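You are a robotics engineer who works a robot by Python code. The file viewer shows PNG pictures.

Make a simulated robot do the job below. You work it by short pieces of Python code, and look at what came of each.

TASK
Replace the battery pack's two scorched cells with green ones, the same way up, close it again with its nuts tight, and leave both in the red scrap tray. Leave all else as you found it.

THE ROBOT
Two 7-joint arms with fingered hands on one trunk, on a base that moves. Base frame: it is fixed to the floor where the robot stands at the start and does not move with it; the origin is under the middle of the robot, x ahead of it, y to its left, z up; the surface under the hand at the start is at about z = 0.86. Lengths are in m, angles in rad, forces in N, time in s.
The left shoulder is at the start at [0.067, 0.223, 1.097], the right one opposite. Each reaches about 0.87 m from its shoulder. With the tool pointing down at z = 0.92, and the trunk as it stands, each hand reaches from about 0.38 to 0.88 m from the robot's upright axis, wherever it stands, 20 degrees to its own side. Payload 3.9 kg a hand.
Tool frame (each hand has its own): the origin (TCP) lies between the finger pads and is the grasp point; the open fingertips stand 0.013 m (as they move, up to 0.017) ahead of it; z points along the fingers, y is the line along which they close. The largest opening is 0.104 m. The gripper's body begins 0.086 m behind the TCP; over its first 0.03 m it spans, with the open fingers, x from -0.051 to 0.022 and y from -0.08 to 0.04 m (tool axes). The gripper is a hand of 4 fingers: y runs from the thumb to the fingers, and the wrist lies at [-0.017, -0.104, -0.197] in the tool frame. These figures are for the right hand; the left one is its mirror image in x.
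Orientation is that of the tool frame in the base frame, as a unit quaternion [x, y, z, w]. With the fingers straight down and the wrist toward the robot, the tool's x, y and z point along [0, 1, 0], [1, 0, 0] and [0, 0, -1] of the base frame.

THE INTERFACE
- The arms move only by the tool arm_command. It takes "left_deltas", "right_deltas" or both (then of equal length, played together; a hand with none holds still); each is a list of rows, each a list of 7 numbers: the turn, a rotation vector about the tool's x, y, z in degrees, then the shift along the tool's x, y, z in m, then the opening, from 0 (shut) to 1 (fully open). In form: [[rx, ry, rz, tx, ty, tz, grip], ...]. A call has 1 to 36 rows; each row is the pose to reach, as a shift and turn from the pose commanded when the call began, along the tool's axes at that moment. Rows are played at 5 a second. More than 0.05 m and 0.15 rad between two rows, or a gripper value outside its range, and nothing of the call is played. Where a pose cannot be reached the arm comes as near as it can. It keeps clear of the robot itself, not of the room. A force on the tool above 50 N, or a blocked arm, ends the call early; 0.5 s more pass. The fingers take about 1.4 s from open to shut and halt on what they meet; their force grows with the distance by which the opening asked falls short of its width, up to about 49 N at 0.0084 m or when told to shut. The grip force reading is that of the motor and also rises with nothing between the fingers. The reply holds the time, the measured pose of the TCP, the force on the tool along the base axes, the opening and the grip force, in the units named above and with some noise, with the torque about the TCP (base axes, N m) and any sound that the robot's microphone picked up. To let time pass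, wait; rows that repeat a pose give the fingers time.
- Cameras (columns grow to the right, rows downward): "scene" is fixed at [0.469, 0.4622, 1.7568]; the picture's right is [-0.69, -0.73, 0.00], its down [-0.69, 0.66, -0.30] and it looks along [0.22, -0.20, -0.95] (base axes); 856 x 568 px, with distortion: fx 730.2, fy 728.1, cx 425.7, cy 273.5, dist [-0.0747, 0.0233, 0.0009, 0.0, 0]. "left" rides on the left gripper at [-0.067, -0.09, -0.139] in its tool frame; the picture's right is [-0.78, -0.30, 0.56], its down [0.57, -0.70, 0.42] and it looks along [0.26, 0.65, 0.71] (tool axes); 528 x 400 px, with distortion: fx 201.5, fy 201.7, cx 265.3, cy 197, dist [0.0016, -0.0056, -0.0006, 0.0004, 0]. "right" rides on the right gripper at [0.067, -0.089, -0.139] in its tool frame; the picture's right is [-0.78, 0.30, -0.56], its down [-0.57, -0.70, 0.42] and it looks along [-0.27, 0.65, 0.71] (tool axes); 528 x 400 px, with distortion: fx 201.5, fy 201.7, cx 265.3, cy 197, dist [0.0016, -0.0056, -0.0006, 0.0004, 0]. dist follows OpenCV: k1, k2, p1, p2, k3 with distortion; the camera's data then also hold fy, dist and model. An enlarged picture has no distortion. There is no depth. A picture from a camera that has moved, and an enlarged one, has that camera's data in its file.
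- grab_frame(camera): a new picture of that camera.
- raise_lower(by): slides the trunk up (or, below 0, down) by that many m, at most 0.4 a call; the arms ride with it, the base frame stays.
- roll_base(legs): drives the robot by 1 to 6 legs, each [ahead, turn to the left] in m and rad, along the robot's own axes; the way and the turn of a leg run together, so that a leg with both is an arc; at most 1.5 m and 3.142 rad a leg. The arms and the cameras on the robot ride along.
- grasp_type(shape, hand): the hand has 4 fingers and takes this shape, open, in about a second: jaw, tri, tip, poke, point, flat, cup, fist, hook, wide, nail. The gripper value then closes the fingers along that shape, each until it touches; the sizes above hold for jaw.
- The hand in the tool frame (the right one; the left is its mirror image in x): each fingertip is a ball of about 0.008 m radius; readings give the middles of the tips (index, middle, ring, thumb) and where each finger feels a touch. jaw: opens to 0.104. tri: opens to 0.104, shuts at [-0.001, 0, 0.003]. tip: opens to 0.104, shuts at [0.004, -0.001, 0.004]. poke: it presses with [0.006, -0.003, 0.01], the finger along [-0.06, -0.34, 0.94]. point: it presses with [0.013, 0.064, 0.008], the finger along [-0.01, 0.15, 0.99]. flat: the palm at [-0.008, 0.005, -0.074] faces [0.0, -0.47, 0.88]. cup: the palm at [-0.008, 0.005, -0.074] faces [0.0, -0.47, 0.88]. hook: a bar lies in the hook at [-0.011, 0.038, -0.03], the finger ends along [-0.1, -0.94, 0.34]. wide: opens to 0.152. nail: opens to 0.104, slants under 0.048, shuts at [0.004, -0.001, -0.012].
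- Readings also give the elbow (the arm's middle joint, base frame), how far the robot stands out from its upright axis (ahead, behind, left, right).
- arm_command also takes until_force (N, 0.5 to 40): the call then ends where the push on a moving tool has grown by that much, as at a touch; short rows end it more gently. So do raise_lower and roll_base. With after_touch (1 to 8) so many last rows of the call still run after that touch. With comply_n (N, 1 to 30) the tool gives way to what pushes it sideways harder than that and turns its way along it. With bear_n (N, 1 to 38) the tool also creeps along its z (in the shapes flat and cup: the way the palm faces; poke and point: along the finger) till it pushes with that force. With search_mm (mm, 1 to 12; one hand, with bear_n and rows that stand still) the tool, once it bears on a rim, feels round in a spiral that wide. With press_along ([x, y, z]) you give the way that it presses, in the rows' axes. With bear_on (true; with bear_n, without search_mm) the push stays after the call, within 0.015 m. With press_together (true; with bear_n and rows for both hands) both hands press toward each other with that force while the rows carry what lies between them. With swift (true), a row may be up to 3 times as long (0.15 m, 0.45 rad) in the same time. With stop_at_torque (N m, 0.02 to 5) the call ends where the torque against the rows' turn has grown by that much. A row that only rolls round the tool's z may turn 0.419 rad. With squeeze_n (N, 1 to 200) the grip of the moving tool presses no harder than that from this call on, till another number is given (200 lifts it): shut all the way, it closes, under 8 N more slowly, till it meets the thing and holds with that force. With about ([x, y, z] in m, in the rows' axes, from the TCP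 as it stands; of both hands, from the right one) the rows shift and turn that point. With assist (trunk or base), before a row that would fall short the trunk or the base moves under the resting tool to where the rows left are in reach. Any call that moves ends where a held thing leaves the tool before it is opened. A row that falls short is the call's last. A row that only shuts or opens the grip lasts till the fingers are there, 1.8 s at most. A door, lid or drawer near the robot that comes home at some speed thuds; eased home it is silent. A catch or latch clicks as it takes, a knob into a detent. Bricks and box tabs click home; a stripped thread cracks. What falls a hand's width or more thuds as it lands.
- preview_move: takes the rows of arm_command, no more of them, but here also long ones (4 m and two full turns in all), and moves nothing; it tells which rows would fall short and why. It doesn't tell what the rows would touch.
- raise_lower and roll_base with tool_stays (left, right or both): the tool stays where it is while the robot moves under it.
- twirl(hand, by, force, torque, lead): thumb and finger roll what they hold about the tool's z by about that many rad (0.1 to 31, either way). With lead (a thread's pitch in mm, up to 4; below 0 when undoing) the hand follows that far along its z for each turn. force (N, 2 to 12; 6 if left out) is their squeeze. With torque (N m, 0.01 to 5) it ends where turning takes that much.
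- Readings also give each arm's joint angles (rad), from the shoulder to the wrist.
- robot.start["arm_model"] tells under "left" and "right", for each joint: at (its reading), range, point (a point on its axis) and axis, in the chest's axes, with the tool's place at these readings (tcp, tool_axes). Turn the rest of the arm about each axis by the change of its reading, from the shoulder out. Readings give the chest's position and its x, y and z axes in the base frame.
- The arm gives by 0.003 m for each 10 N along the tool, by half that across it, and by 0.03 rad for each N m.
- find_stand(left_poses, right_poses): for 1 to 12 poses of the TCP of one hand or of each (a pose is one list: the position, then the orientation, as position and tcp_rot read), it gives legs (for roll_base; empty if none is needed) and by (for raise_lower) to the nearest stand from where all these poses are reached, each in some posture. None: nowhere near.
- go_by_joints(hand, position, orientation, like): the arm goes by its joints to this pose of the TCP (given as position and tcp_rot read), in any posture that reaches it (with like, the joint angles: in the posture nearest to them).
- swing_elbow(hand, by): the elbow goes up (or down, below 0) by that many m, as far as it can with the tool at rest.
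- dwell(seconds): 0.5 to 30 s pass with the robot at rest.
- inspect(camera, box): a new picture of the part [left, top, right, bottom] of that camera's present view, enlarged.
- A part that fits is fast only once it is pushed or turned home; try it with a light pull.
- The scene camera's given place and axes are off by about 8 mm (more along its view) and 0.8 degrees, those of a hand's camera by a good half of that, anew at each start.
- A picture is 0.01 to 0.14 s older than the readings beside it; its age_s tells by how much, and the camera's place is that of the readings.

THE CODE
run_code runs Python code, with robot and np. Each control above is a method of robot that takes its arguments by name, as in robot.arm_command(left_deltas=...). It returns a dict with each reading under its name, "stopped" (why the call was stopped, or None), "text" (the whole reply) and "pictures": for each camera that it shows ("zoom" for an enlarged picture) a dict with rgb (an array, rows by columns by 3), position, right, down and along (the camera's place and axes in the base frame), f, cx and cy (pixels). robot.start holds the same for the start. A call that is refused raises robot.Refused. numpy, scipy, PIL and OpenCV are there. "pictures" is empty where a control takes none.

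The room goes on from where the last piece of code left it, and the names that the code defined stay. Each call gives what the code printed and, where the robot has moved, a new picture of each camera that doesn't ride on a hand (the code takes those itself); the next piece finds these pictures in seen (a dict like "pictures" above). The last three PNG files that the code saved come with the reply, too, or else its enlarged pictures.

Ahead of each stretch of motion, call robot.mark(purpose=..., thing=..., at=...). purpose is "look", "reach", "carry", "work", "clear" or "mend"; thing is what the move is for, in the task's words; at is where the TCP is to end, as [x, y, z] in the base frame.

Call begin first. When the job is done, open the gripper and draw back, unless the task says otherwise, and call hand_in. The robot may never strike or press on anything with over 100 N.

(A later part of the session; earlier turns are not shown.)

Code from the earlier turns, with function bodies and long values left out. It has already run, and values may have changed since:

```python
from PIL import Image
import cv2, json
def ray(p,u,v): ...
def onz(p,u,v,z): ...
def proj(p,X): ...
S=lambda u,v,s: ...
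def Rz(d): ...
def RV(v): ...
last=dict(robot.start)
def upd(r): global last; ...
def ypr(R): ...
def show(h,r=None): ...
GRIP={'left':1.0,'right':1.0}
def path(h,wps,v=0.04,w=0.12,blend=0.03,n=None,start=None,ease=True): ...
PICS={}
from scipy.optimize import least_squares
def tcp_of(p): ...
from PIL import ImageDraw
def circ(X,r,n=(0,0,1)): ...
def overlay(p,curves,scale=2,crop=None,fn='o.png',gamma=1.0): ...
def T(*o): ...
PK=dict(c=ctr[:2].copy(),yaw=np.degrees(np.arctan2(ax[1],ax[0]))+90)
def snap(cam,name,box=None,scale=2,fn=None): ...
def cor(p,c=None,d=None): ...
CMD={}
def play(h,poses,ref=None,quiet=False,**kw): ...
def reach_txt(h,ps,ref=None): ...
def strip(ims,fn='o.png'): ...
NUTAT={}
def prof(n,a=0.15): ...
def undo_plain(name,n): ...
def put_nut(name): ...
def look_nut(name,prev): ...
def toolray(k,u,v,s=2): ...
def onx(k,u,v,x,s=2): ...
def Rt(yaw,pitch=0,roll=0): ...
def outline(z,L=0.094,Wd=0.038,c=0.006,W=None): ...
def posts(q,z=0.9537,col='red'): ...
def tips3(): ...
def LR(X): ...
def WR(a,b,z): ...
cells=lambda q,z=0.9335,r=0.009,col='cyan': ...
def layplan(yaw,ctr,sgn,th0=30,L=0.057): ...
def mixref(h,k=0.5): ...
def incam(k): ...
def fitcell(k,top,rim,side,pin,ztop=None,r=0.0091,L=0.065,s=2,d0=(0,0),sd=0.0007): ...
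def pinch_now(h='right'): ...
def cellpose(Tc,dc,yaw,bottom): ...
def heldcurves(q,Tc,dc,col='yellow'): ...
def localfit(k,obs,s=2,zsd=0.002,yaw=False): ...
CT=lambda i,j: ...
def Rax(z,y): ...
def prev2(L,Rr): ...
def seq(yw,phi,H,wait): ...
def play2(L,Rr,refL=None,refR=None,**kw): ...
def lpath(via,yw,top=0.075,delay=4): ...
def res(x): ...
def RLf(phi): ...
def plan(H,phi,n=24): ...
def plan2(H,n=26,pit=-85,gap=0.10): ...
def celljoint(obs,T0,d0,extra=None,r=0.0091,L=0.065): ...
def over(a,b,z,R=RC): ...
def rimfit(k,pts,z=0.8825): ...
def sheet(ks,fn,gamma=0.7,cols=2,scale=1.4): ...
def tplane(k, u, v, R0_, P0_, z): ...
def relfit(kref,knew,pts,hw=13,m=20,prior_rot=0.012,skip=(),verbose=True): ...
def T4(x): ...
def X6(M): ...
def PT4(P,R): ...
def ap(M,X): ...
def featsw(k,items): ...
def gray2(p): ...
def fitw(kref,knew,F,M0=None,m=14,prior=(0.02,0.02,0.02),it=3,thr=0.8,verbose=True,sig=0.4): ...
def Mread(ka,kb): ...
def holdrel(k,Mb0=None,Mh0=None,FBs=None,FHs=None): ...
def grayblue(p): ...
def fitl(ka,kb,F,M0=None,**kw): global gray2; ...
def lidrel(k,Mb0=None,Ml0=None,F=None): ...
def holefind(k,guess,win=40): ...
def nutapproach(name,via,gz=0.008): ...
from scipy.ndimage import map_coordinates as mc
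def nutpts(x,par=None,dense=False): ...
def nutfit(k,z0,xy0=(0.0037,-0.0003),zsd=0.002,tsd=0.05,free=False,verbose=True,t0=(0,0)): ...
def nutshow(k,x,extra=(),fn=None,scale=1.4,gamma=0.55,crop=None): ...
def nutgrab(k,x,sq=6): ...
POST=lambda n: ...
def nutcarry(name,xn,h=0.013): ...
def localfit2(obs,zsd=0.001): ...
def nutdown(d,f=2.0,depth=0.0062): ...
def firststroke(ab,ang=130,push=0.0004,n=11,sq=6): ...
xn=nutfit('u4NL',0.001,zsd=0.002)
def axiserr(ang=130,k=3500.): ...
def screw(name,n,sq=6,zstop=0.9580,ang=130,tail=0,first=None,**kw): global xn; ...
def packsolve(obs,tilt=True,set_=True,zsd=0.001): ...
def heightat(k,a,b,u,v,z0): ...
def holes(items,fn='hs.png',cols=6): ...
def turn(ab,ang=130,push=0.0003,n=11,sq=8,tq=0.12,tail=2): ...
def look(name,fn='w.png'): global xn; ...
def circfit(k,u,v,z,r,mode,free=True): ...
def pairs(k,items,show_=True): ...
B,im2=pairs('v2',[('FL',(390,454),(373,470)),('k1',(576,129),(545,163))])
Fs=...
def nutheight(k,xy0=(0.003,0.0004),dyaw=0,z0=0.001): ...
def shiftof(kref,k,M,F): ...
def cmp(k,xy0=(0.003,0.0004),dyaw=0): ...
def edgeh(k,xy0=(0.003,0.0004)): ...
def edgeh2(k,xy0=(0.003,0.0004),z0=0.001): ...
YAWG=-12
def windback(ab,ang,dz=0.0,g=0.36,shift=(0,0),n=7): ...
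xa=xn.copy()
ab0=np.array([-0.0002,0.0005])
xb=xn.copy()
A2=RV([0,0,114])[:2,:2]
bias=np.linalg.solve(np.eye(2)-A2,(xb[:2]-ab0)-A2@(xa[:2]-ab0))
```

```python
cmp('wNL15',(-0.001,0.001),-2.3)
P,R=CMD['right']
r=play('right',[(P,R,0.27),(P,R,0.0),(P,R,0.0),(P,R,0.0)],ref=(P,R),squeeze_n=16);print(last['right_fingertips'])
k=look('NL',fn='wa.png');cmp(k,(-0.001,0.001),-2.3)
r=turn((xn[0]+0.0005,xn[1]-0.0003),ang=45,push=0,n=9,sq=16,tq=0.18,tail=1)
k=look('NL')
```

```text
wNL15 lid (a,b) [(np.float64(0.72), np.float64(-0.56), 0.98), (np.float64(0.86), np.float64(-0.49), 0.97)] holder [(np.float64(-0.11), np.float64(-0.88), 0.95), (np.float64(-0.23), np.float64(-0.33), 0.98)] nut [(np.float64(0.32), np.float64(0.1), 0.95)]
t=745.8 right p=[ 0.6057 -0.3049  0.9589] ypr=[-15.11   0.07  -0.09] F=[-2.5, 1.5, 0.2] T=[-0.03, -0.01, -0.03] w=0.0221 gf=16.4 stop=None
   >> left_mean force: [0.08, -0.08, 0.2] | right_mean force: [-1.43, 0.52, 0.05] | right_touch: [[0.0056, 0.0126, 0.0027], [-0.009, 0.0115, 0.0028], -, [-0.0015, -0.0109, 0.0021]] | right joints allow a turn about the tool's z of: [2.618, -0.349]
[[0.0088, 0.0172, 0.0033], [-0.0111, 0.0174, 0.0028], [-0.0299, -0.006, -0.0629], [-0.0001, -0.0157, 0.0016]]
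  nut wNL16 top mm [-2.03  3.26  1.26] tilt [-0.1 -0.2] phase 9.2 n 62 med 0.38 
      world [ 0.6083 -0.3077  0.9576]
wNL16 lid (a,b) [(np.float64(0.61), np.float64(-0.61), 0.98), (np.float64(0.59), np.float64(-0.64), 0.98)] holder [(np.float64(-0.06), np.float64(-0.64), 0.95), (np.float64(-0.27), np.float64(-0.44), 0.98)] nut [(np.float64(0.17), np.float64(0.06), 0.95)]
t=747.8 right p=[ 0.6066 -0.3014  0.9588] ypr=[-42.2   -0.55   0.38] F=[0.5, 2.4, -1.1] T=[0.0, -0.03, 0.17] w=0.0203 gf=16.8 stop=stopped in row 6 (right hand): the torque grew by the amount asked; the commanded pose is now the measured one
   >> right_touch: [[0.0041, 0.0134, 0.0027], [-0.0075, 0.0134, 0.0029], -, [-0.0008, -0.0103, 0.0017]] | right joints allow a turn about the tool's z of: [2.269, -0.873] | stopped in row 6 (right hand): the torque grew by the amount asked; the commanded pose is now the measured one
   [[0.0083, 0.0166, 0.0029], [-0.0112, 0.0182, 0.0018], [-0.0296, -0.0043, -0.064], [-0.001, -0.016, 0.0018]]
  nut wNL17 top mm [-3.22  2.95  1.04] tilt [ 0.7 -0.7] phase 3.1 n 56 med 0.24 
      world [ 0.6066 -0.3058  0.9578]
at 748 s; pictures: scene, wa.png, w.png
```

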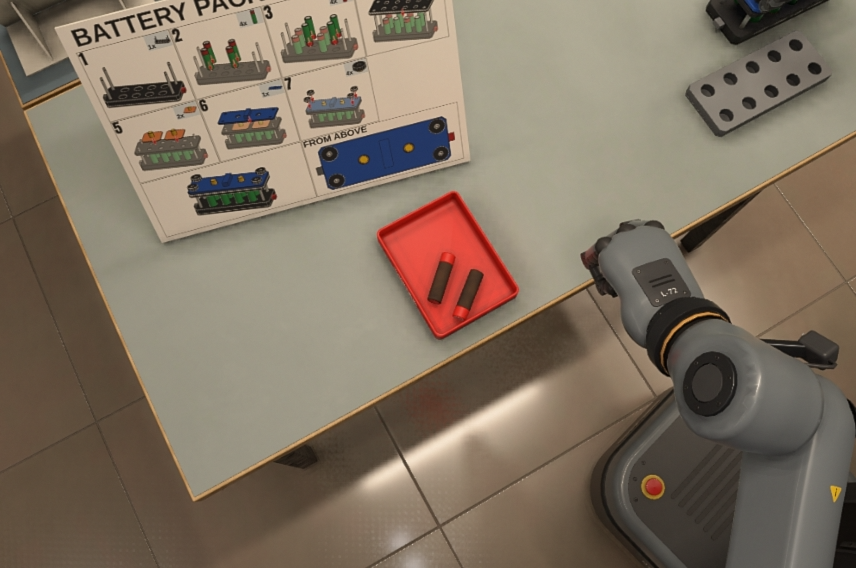

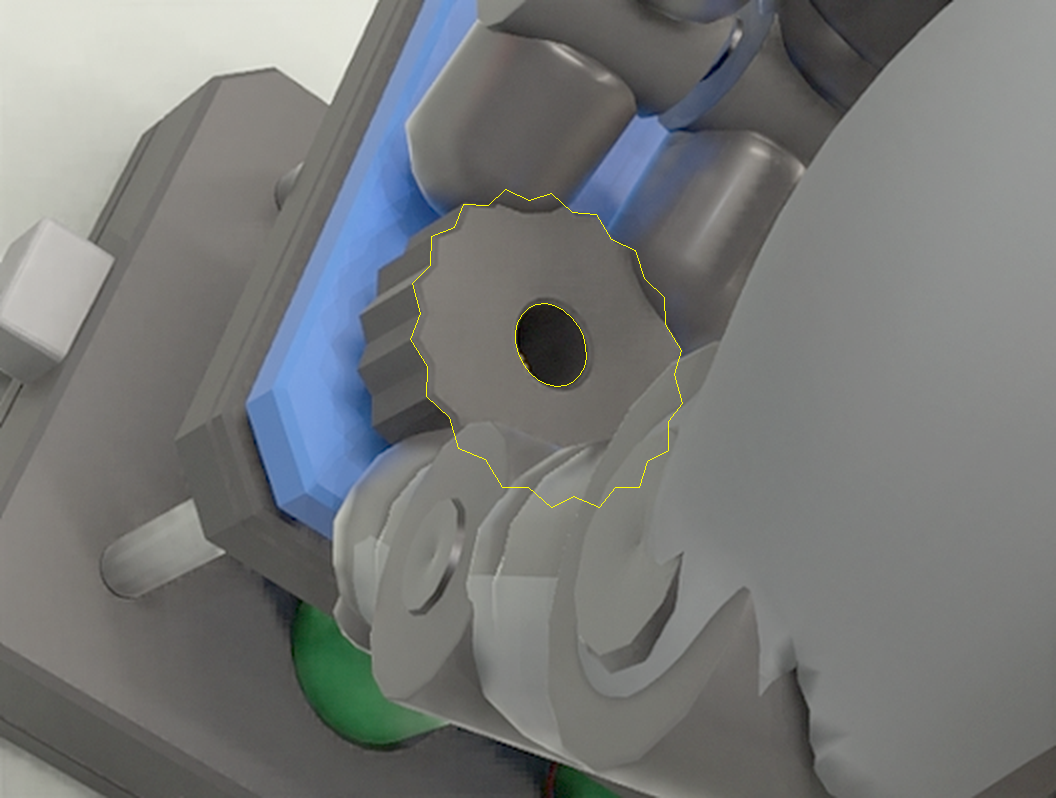

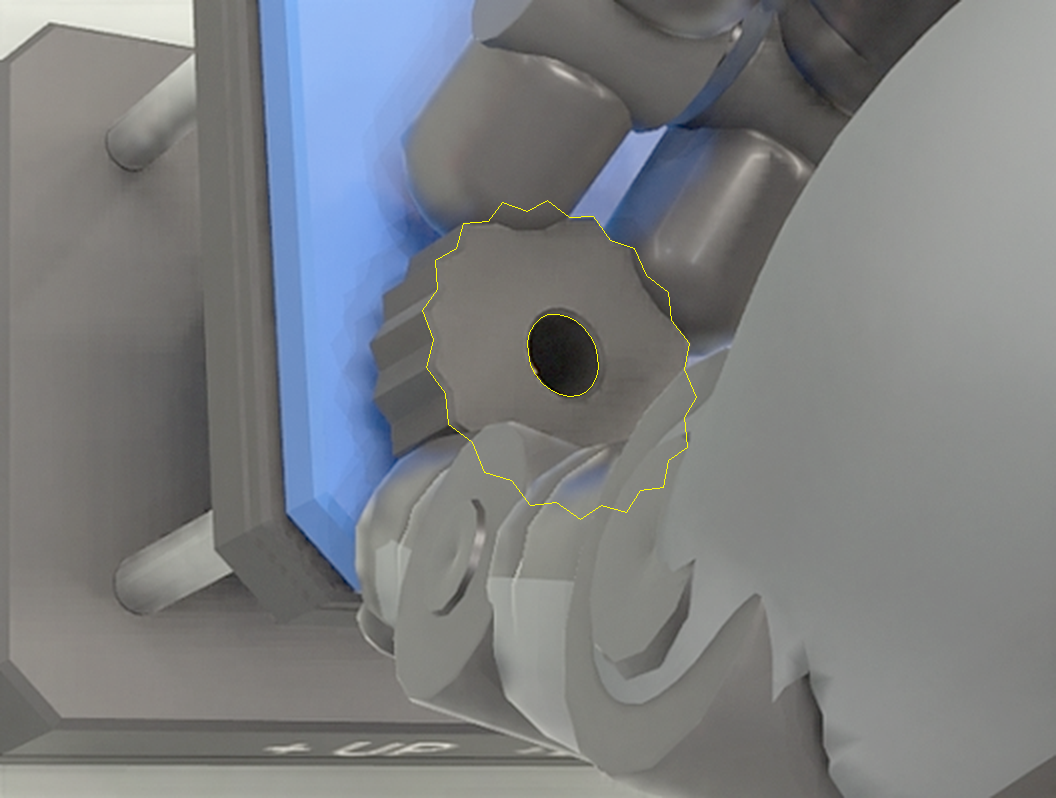

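```python
Fs=Fs[:5]
nutheight('v5',xy0=(-0.001,0.001),dyaw=-4.5);nutheight('wNL15',xy0=(-0.001,0.001),dyaw=-2.3);nutheight('wNL16',xy0=(-0.001,0.002),dyaw=-2.3);nutheight('s2NL')
def bore(k,xy0,z0=0.001):
    x=nutfit(k,z0,xy0=xy0,zsd=0.002,verbose=False);t=incam(k);o=t['position'];v=(x[:3]-o);h=v[:2]/np.linalg.norm(v[:2]);tan=np.linalg.norm(v[:2])/v[2]
    a=np.asarray(PICS[k]['rgb']).astype(np.float32);s=np.arange(-4.5,0.1,0.05)*1e-3;w=np.arange(-2.5,2.51,0.05)*1e-3;p=np.array([-h[1],h[0]])
    X=np.zeros((len(w),len(s),3))+x[:3];X[...,:2]+=s[None,:,None]*h+w[:,None,None]*p;U=proj(t,X.reshape(-1,3)).reshape(len(w),len(s),2)
    im=np.stack([mc(a[...,c],[U[...,1],U[...,0]],order=3) for c in range(3)],-1);im=Image.fromarray((255*(np.clip(im,0,255)/255)**0.55).astype(np.uint8)).resize((len(s)*2,len(w)*2),Image.BICUBIC);d=ImageDraw.Draw(im)
    for dep in(5,6): u=((2.0-dep*tan)+4.5)/0.05*2;d.line([u,0,u,25],fill='red');d.text((u-3,26),str(dep),fill='red')
    d.text((3,185),f'{k} {tan:.2f}',fill='yellow');return im
items=[('s0NL',(.003,0)),('s1NL',(.003,0)),('s0FL',(.003,0)),('s2NL',(.003,0)),('wNL9',(.003,0)),('wNL10',(.003,0)),('wNL11',(.003,0)),('wNL12',(.0166,-.0101)),('v4',(0,0)),('v5',(-.001,.001)),('wNL14',(0,0)),('wNL15',(-.001,.001)),('wNL16',(-.002,.003)),('wNL17',(-.003,.003))]
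ims=[bore(*i) for i in items];W=Image.new('RGB',(190*7,204*2));[W.paste(im,(190*(i%7),204*(i//7))) for i,im in enumerate(ims)];W.save('bore.png')
```

```text
s1NL -> v5 mm [-4.    1.1   1.35] deg [-0.19  0.05  2.22] [0.98, 1.0, 0.97, 1.0, 1.0] rms 0.33
       v5 nut above s1NL by mm 0.84 miss 0.21 by size 1.24
   s1NL -> wNL15 mm [-3.08  0.81 -0.73] deg [ 0.08  0.21 -2.16] [0.97, 1.0, 0.97, 0.99, 0.99] rms 0.82
       wNL15 nut above s1NL by mm 0.58 miss 0.17 by size 0.62
   s1NL -> wNL16 mm [-3.37  2.11 -1.37] deg [ 0.04  0.17 -2.38] [0.98, 1.0, 0.97, 0.99, 0.99] rms 0.85
       wNL16 nut above s1NL by mm 0.38 miss 0.07 by size -1.01
   s1NL -> s2NL mm [1.25 0.81 0.58] deg [ 0.02 -0.07  0.25] [0.99, 1.0, 0.98, 1.0, 1.0] rms 0.28
       s2NL nut above s1NL by mm 1.35 miss 0.05 by size 1.91
at 748 s; pictures: bore.png
```

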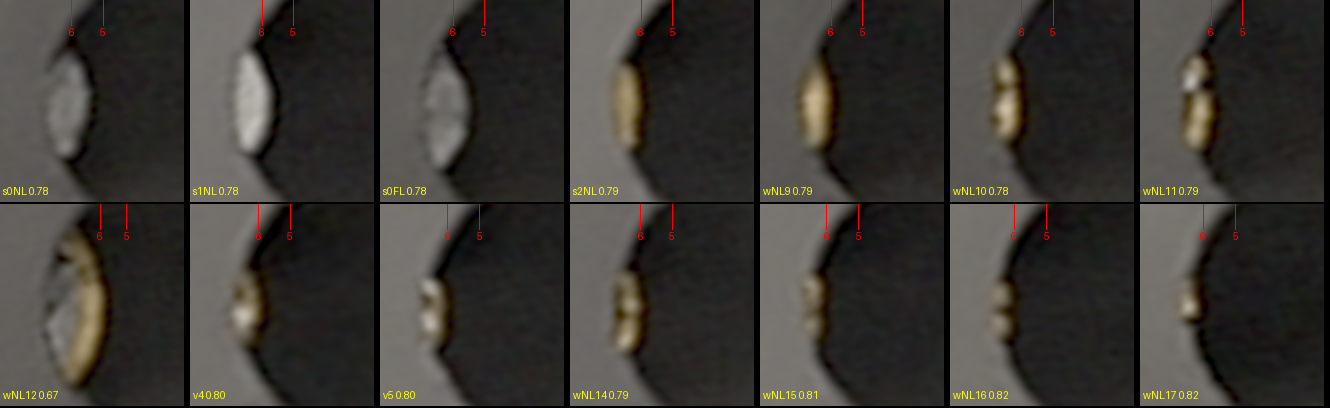

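```python
snap('left','x0',scale=2);q=cor('x0');print(proj(q,POST('NL')),q['position'])
sheet(['v3','v6','m8','n8'],'vv.png',gamma=0.55)
```

```text
[[421.3554  39.714 ]] [0.3354 0.1784 1.2124]
at 748 s; pictures: x0.png, vv.png
```

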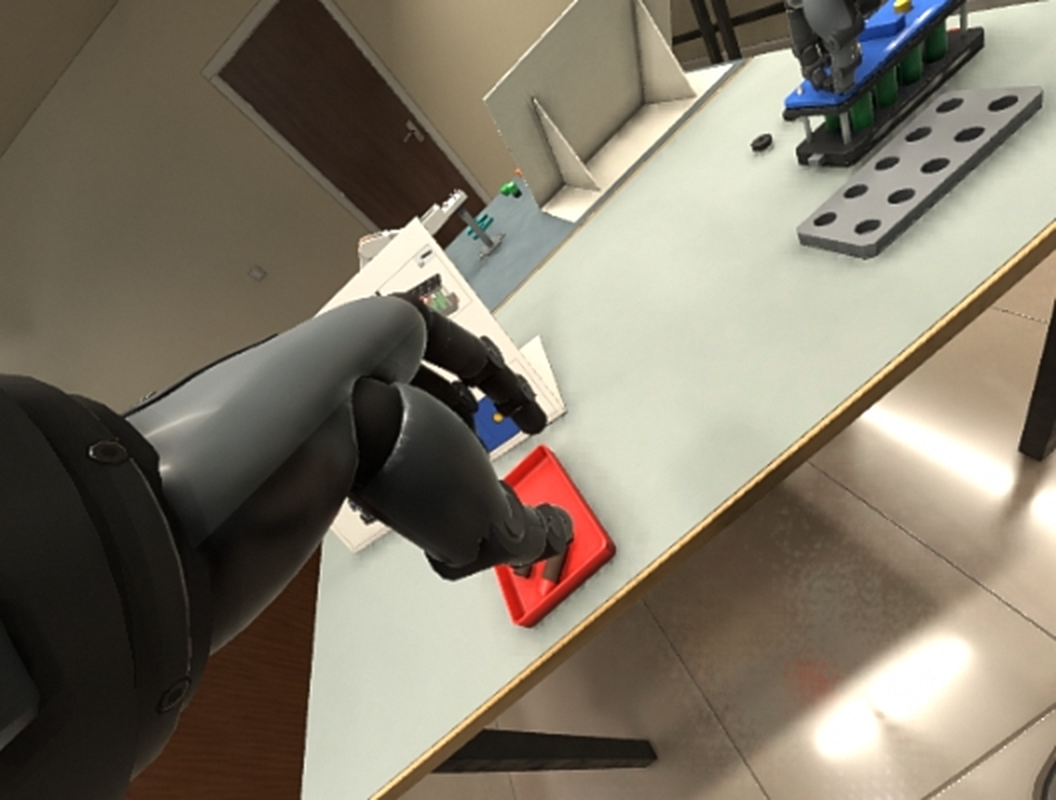

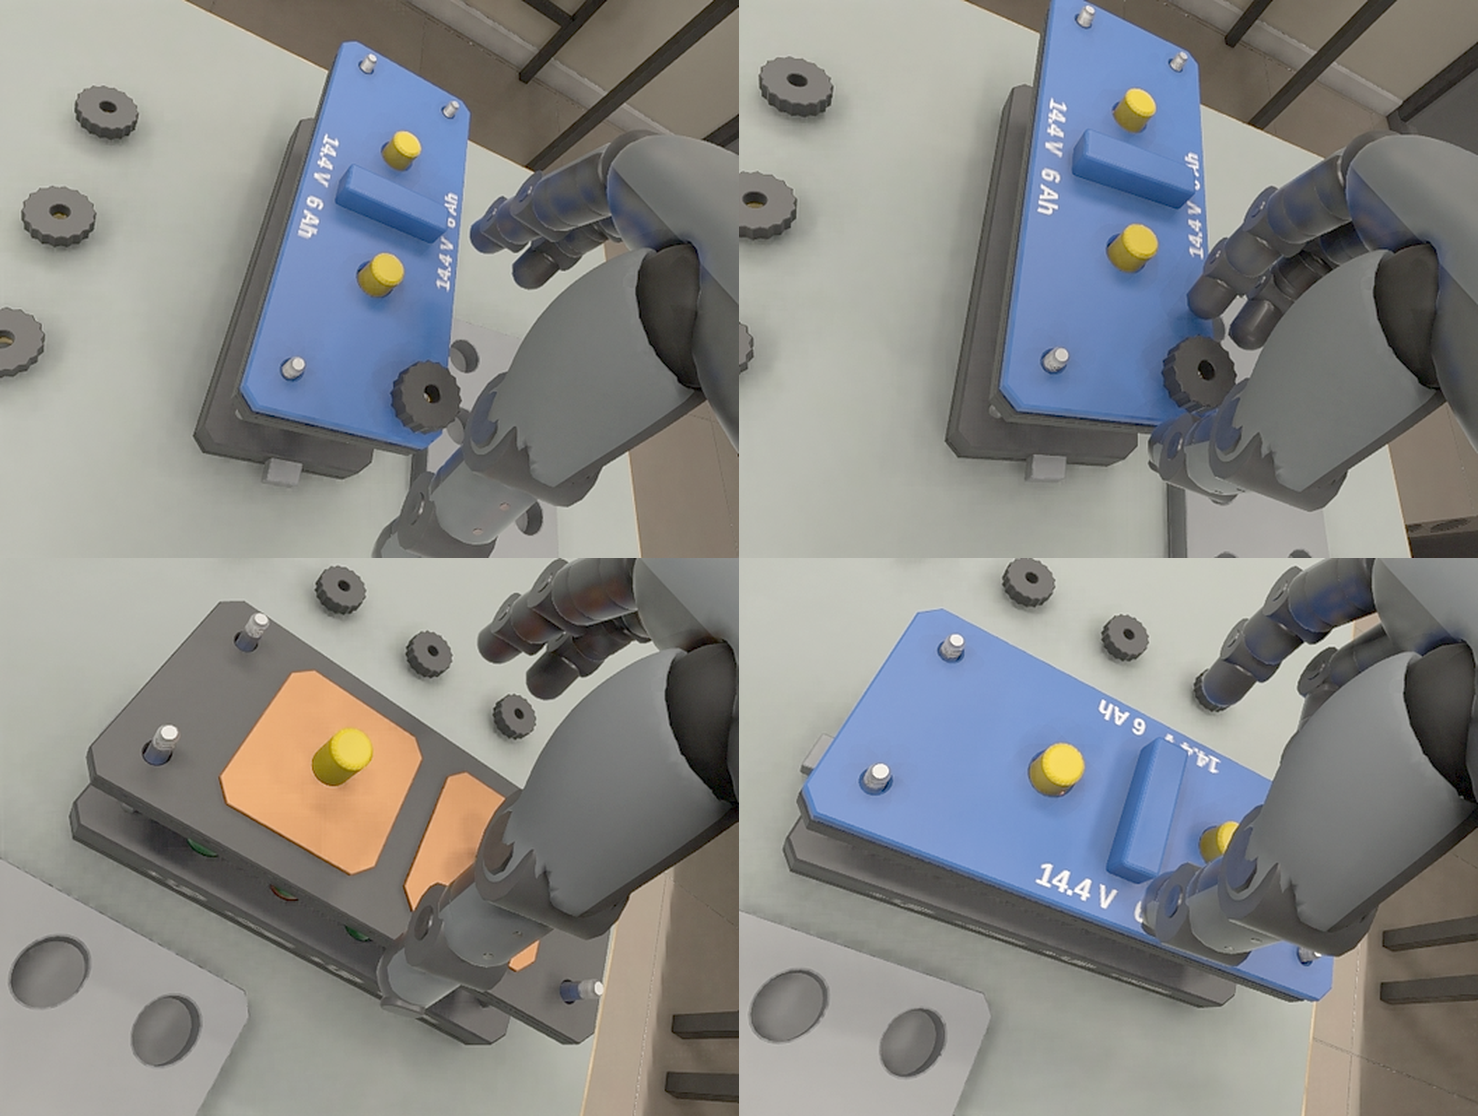

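```python
snap('left','x1',box=[372,22,452,82],scale=None);overlay(cor('x1'),[],scale=2.5,fn='x1.png',gamma=0.5);print(PICS['x1']['f'])
for n,o in dict(NR=[('m8',613,137),('n8',553,111),('v3',86,302),('v6',22,286)],FR=[('m8',741,223),('v3',154,153),('v6',83,115)]).items():
    o[0]=('m8',618,133) if n=='NR' else o[0]
    if n=='NR': o[1]=('n8',557,109)
    print(n,T(*o))
```

```text
1299.5
NR (array([ 0.7279, -0.4123,  0.8732]), [0.0008, 0.0006, 0.001, 0.0011])
FR (array([ 0.7141, -0.4731,  0.873 ]), [0.0005, 0.0011, 0.0012])
at 748 s; pictures: x1.png
```

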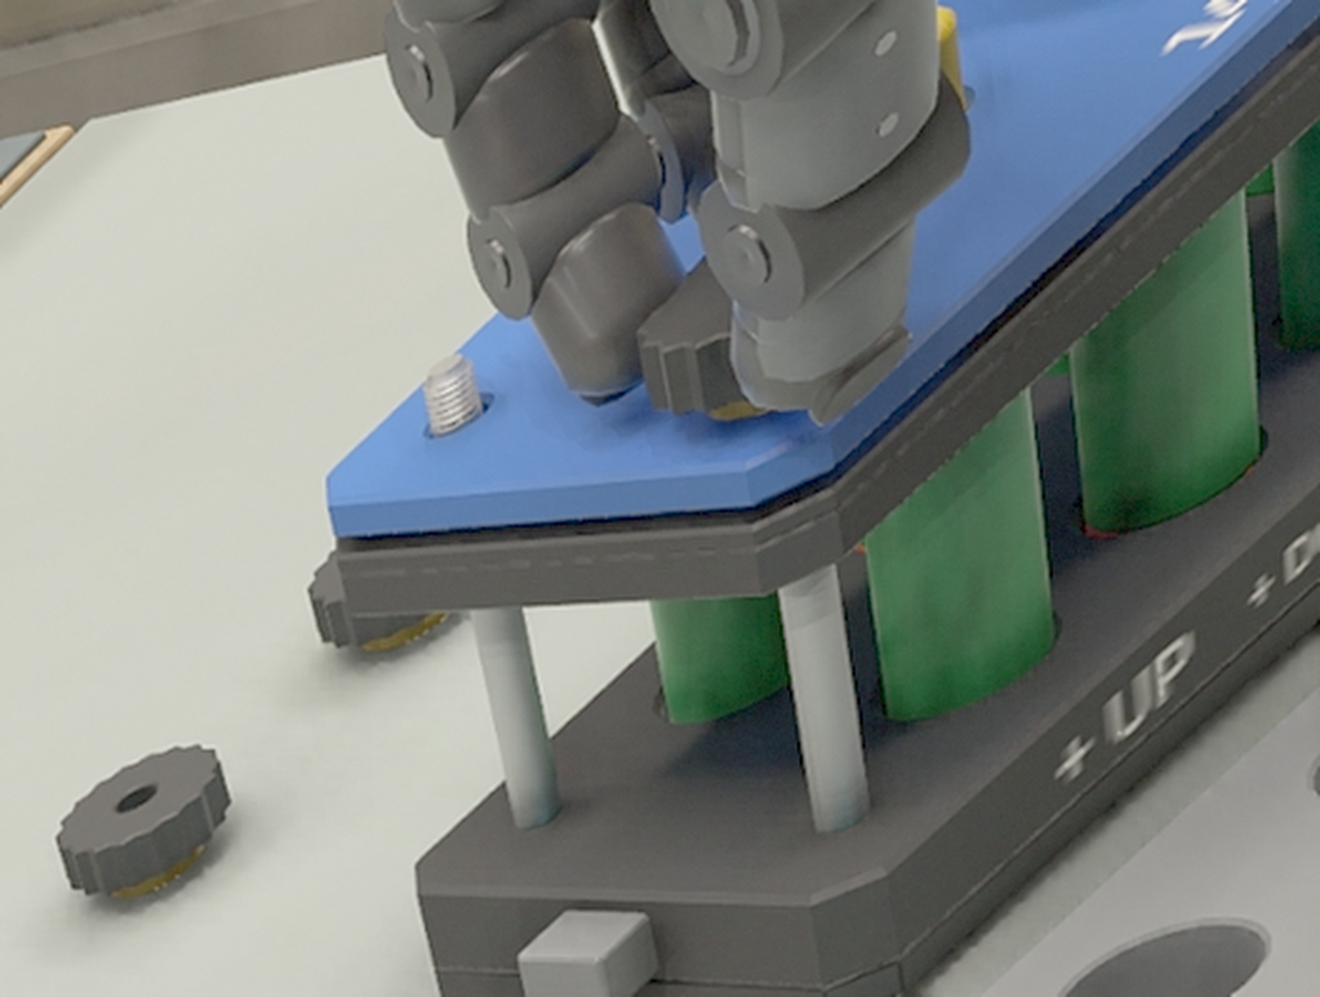

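```python
q=cor('x1')
a=overlay(q,[],scale=8,crop=[235,110,345,190],fn=None,gamma=0.5);b=overlay(q,[],scale=8,crop=[10,290,100,370],fn=None,gamma=0.5);strip([a,b],'x2.png')
print(q['cx'],q['cy'],q['along'],PICS['x0']['along'])
```

```text
-687.9 1138.7 [ 0.8042 -0.0844 -0.5884] [ 0.8035 -0.0825 -0.5896]
at 748 s; pictures: x2.png
```

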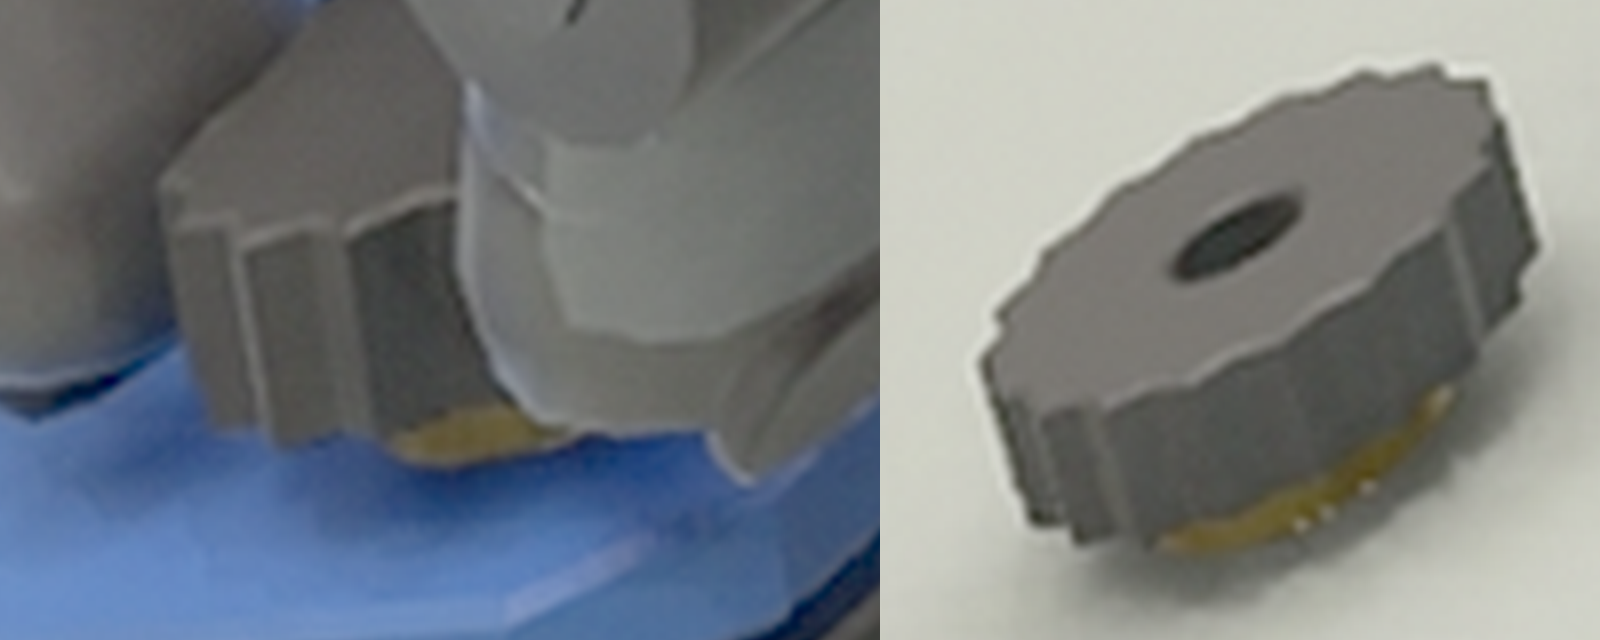

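```python
q=cor('x1');Bq=lambda u,v:((u-880+.5)/8-.5+10,(v+.5)/8-.5+290);Aq=lambda u,v:((u+.5)/8-.5+235,(v+.5)/8-.5+110)
def zat(uv,xy):
    o,d=ray(q,*uv);t=(xy-o[:2])@d[:2]/(d[:2]@d[:2]);return o[2]+t*d[2]
C=onz(q,*Bq(1237,237),0.875);print('loose nut',C)
for t_,b_ in(((1100,408),(1128,545)),((1448,212),(1478,355))):
    X=onz(q,*Bq(*t_),0.875);print(' tooth r',round(np.linalg.norm(X[:2]-C[:2])*1000,2),'knurl',round((0.875-zat(Bq(*b_),X[:2]))*1000,2))
fl=[(1165,550),(1210,559),(1300,530),(1380,487),(1440,420),(1455,392)]
s=least_squares(lambda y:[np.linalg.norm(onz(q,*Bq(*p),0.875-y[0])[:2]-C[:2])-y[1] for p in fl],[0.012,0.009],x_scale=1e-3);print(' height, flange r',s.x*1000,np.round(s.fun*1000,2));Hn,rf=s.x
# pack pose in this picture
o25=lambda u,v:S(u,v,2.5)
obs=[((-.08,.024,.9537),451,362),((-.08,.024,.8825),535,812),((-.08,-.024,.8825),843,815)]
def Wq(y,p): return np.array([y[0],y[1],p[2]+y[3]])+Rz(y[2])@np.array([p[1],-p[0],0])
s=least_squares(lambda y:np.r_[np.ravel([proj(q,Wq(y,p))[0]-o25(u,v) for p,u,v in obs]),(y[2]+15)/1.0,y[3]/0.004],[*PK['c'],PK['yaw'],0],x_scale=[1e-3,1e-3,1,1e-3]);y=s.x;print(y,np.round(s.fun,2))
N=Wq(y,(-.08,-.024,0))[:2]
def zfor(uv,r): return least_squares(lambda z:[np.linalg.norm(onz(q,*uv,z[0])[:2]-N)-r],[0.94],x_scale=1e-3).x[0]-y[3]
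print('knurl top',[round(zfor(Aq(*p),0.0128),4) for p in((245,240),(345,228),(440,195))],'bottom',[round(zfor(Aq(*p),0.013),4) for p in((278,447),(372,440))],'flange bottom',[round(zfor(Aq(*p),rf),4) for p in((392,455),(440,468),(500,460),(575,440))])
F=Wq(y,(-.08,.024,0));Hh=circfit('x1',*(np.array([458,415])/2.5*2),0.946+y[3],0.0043,'hole');print('FL hole - post (if lid at .946)',np.round((Hh[0]-F)[:2]*1000,2),Hh[1:],'view',(F[:2]-q['position'][:2])/(q['position'][2]-0.946))
```

```text
loose nut [ 0.7445 -0.3542  0.875 ]
 tooth r 12.91 knurl 8.04
 tooth r 12.83 knurl 8.27
 height, flange r [13.5725  7.4606] [-0.06  0.06 -0.18  0.23 -0.16  0.12]
[  0.6202  -0.3994 -14.2218  -0.0064] [-1.81 -0.83  2.76  1.3  -0.82 -0.44  0.78 -1.61]
knurl top [np.float64(0.9528), np.float64(0.9498), np.float64(0.9484)] bottom [np.float64(0.9439), np.float64(0.9509)] flange bottom [np.float64(0.9459), np.float64(0.9458), np.float64(0.9457), np.float64(0.9455)]
FL hole - post (if lid at .946) [-0.48  0.62] (np.float64(0.004269064122895476), 60) view [ 1.2305 -1.9003]
at 748 s; pictures: none, as the robot has not moved
```

```python
snap('left','x3',box=[390,42,430,72],scale=None);q3=cor('x3');print(q3['f'])
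c=proj(q3,onz(cor('x1'),*S(451,362,2.5),0.9537))[0];h=proj(q3,onz(cor('x1'),*S(458,415,2.5),0.944))[0];print(c,h)
G,im=pairs('x3',[('FL',tuple(c*2+0.5),tuple(h*2+0.5))])
H_,im2=pairs('v6',[('FL',(460,508),(450,519))])
im=overlay(q3,[(q3,circ(G[0][1],0.002),'red'),(q3,circ(G[0][2],0.0042),'yellow')],scale=6,crop=[c[0]-50,c[1]-25,c[0]+50,c[1]+70],fn=None,gamma=0.6);strip([im,overlay(q3,[],scale=6,crop=[c[0]-50,c[1]-25,c[0]+50,c[1]+70],fn=None,gamma=0.6)],'x3.png')
for a,b in((G[0],B[0]),(G[0],H_[0])):
    dv=a[3]-b[3];dd=(a[2]-a[1])[:2]-(b[2]-b[1])[:2];dz=dd@dv/(dv@dv);print('lid dz at FL mm',round(dz*1000,2),'resid',np.round((dd-dz*dv)*1000,2),'lateral',np.round(((b[2]-b[1])[:2]-dz*b[3])*1000,2))
```

```text
2610.0
[127.6474  18.4843] [133.2711  61.0638]
   x3 FL hole-tip mm [ 2.52 -4.39] view [ 1.2  -1.85] r 1.91 4.26 46 63
   v6 FL hole-tip mm [-1.25 -0.96] view [-0.41 -0.27] r 1.99 4.14 72 60
lid dz at FL mm 2.3 resid [0.07 0.07] lateral [-0.31 -0.19]
lid dz at FL mm 2.26 resid [0.13 0.13] lateral [-0.31 -0.34]
at 748 s; pictures: x3.png
```

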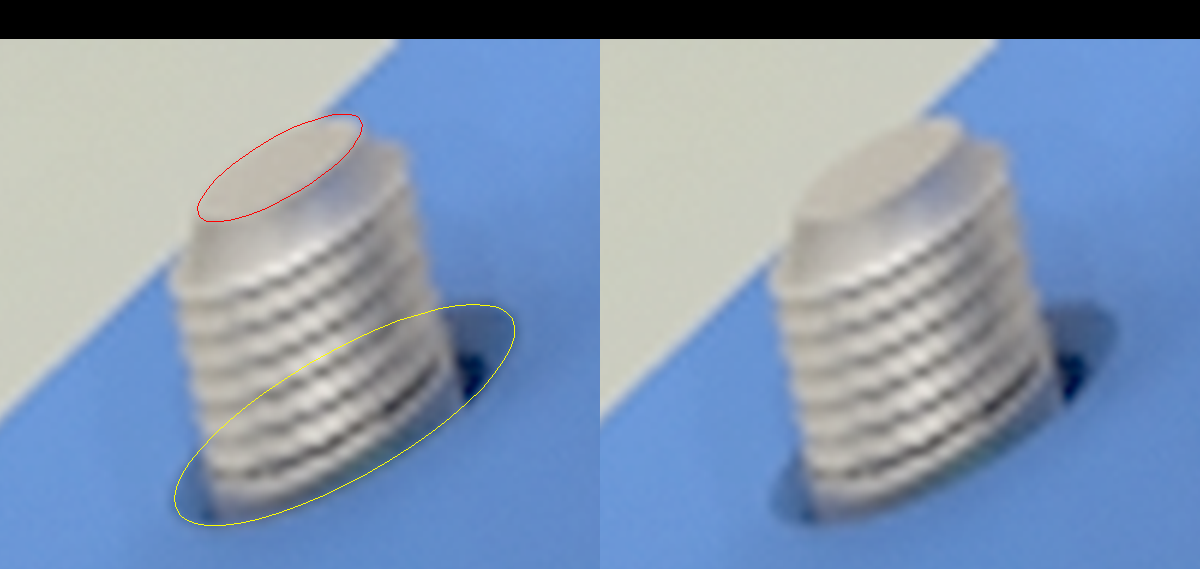

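```python
snap('left','x4',box=[366,60,398,84],scale=None);q4=cor('x4');print(q4['f'])
C=onz(cor('x1'),*Bq(1237,237),0.875);c=proj(q4,C)[0];print(c)
cur=[(q4,circ(C,0.013),'yellow'),(q4,circ(C-[0,0,0.0081],0.013),'yellow')]
a=overlay(q4,cur+[(q4,circ(C-[0,0,0.0136],0.0075),'red'),(q4,circ(C-[0,0,0.0127],0.0094),'cyan')],scale=4,crop=[c[0]-100,c[1]-65,c[0]+100,c[1]+115],fn=None,gamma=0.45)
b=overlay(q4,[],scale=4,crop=[c[0]-100,c[1]-65,c[0]+100,c[1]+115],fn=None,gamma=0.45);strip([a,b],'x4.png')
```

```text
2972.9
[239.1929 166.8799]
at 748 s; pictures: x4.png
```

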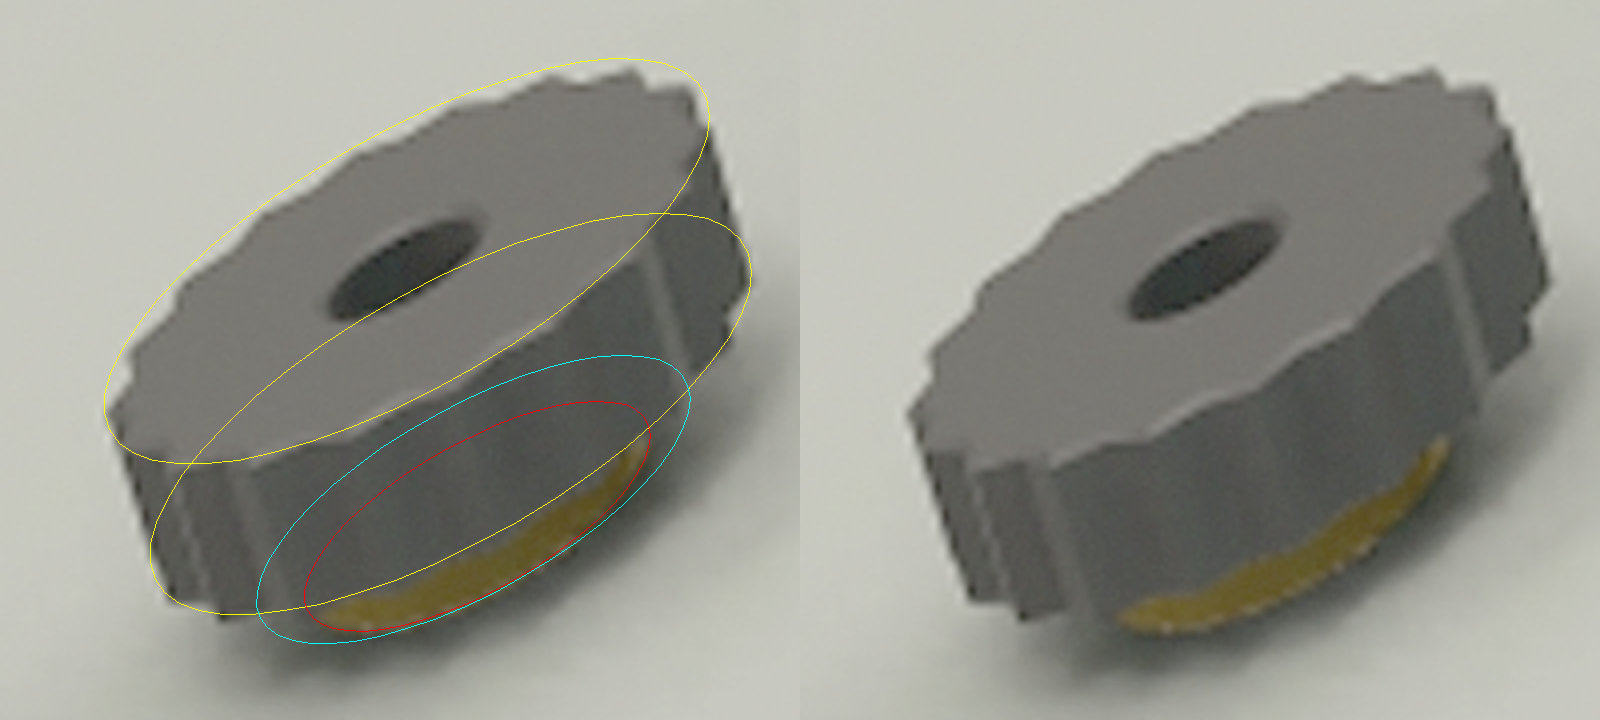

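```python
snap('left','x5',box=[394,32,438,65],scale=None);q5=cor('x5');print(q5['f'])
c=proj(q5,G[0][1])[0];h=proj(q5,G[0][2])[0]
G5,_=pairs('x5',[('FL',tuple(c*2+0.5),tuple(h*2+0.5))]);Tt=G5[0][1]
Nn=Tt+Rz(-14.9)@np.array([-0.048,0,0]);c=proj(q5,Nn)[0];print(c)
cur=[(q5,circ(np.r_[Nn[:2],0.9463],0.0075),'red'),(q5,circ(np.r_[Nn[:2],0.9475],0.0075),'cyan'),(q5,circ(np.r_[Nn[:2],0.9463+0.0131],0.013),'red'),(q5,circ(np.r_[Nn[:2],0.9475+0.0131],0.013),'cyan'),(q5,np.array([np.r_[Nn[:2],0.90],np.r_[Nn[:2],0.96]]),'yellow')]
cr=[c[0]-95,c[1]-70,c[0]+65,c[1]+130]
strip([overlay(q5,cur,scale=5,crop=cr,fn=None,gamma=0.5),overlay(q5,[],scale=5,crop=cr,fn=None,gamma=0.5)],'x5.png')
```

```text
2362.2
   x5 FL hole-tip mm [ 2.56 -4.44] view [ 1.2  -1.85] r 1.89 4.22 47 63
[301.2414 110.8759]
at 748 s; pictures: x5.png
```

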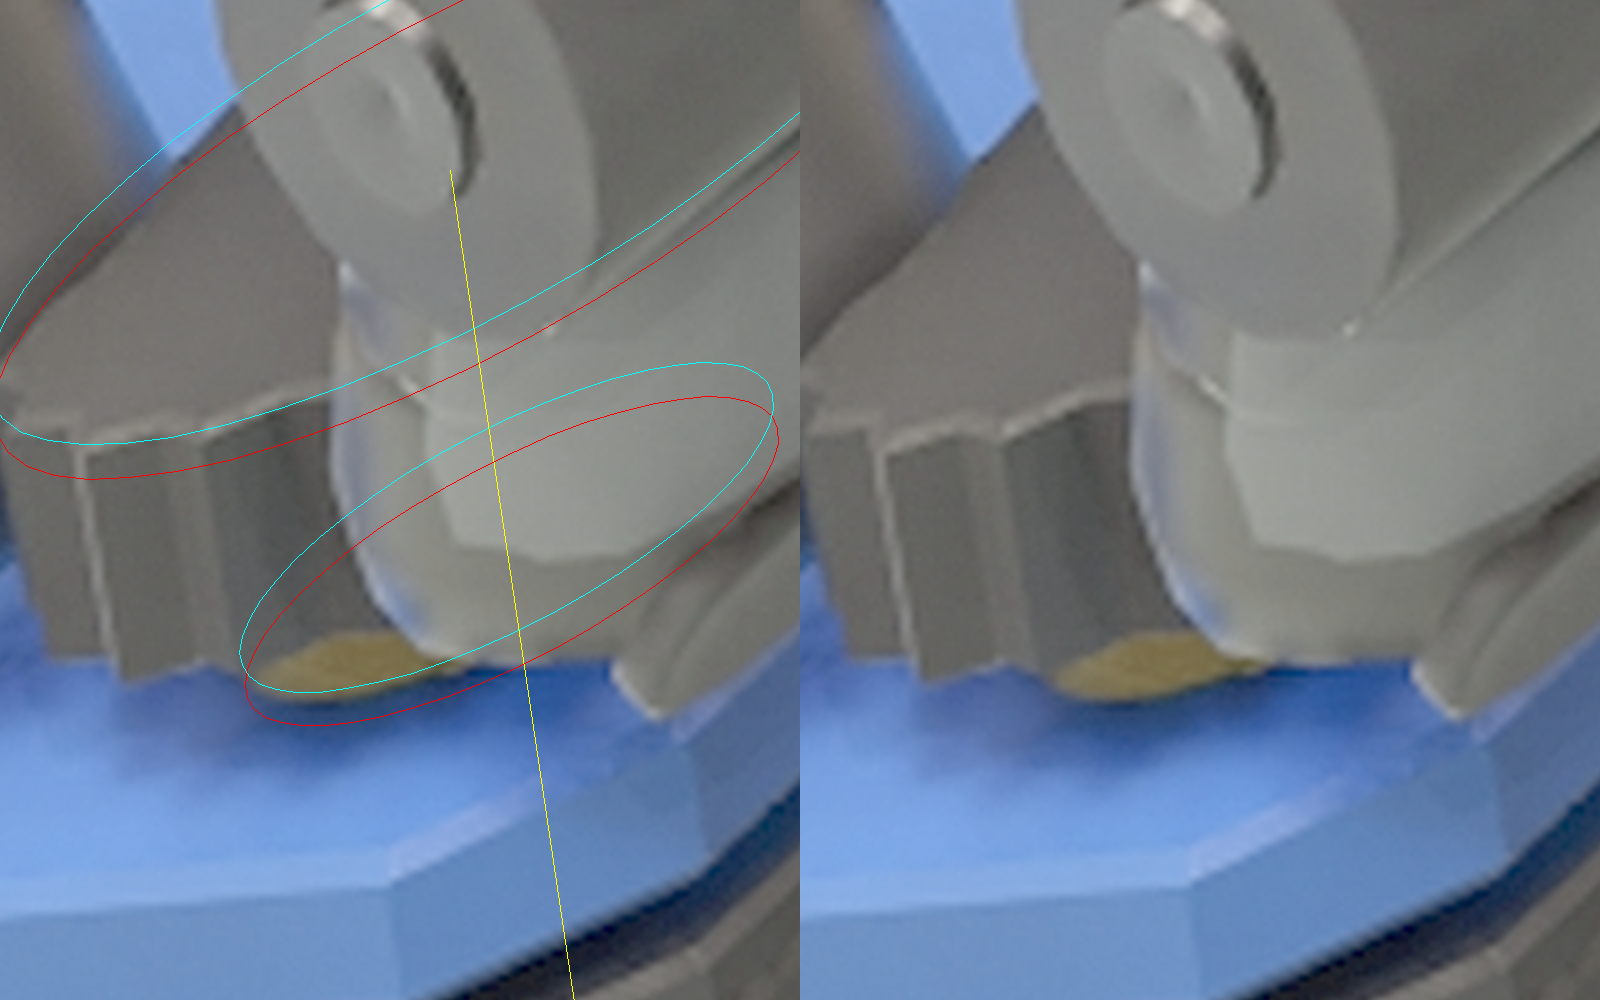

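```python
N3=np.array([-0.0015,0.0014,0.0004])
def tblpose(name):
    Pn,Rn=NUTAT[name][:2];X=Pn+Rn@np.array([0.0028,0.0003,0]);P=X-Rn@np.array([N3[0],N3[1],0]);P[2]=Pn[2];return P,Rn
def tonut(name,gz=0.012,rise=0.99):
    P,R=CMD['right'];Pn,Rn=tblpose(name)
    robot.mark(purpose='clear',thing='nut',at=[float(P[0]),float(P[1]),rise])
    r=play('right',[(P,R,0.36)],ref=(P,R))
    robot.mark(purpose='reach',thing='nut',at=[float(x) for x in Pn])
    mid=np.r_[Pn[:2]+(P-Pn)[:2]*0.12,rise-0.003]
    ps=path('right',[(np.r_[P[:2],rise],R,0.38),(mid,Rn,0.38),(Pn+[0,0,0.05],Rn,0.38),(Pn+[0,0,gz],Rn,0.38)],v=0.032,w=0.125,blend=0.016,start=(P,R));ps+=[ps[-1]]
    t=reach_txt('right',ps);print(len(ps),t,[np.round(p[0],3).tolist() for p in ps[:5]])
    if 'every row' in t: play('right',ps,ref=(P,R))
    snap('right','u0'+name,box=[196,188,328,288],scale=None);x=nutfit('u0'+name,gz,xy0=(-0.0015,0.001),zsd=0.001,tsd=0.003);nutshow('u0'+name,x,fn='u0.png',scale=2);return x
x=tonut('NR')
snap('left','x6',box=[394,32,438,65],scale=None);overlay(cor('x6'),[],fn='x6.png',gamma=0.5,scale=2.5)
```

```text
t=749.8 right p=[ 0.6072 -0.3026  0.9586] ypr=[-42.46  -0.39   0.33] F=[-0.4, 0.2, 0.3] T=[-0.03, -0.03, -0.03] w=0.0395 gf=0.1 stop=None
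   >> left_mean force: [-0.09, -0.03, -0.14] | right_mean force: [0.1, 0.46, -0.01] | right joints allow a turn about the tool's z of: [2.269, -0.873]
12 every row is in reach [[0.607, -0.301, 0.966], [0.609, -0.303, 0.984], [0.628, -0.321, 0.989], [0.651, -0.342, 0.989], [0.674, -0.363, 0.988]]
t=752.4 right p=[ 0.7272 -0.4099  0.8861] ypr=[-40.35   0.1   -0.21] F=[0.1, -0.4, -0.4] T=[0.03, -0.01, 0.02] w=0.0391 gf=0.1 stop=None
   >> right joints allow a turn about the tool's z of: [0.873, -0.524]
  nut u0NR top mm [-0.61  2.53 12.26] tilt [ 2.1 -1.2] phase 3.8 n 82 med 0.77
at 752 s; pictures: scene, u0.png, x6.png
```

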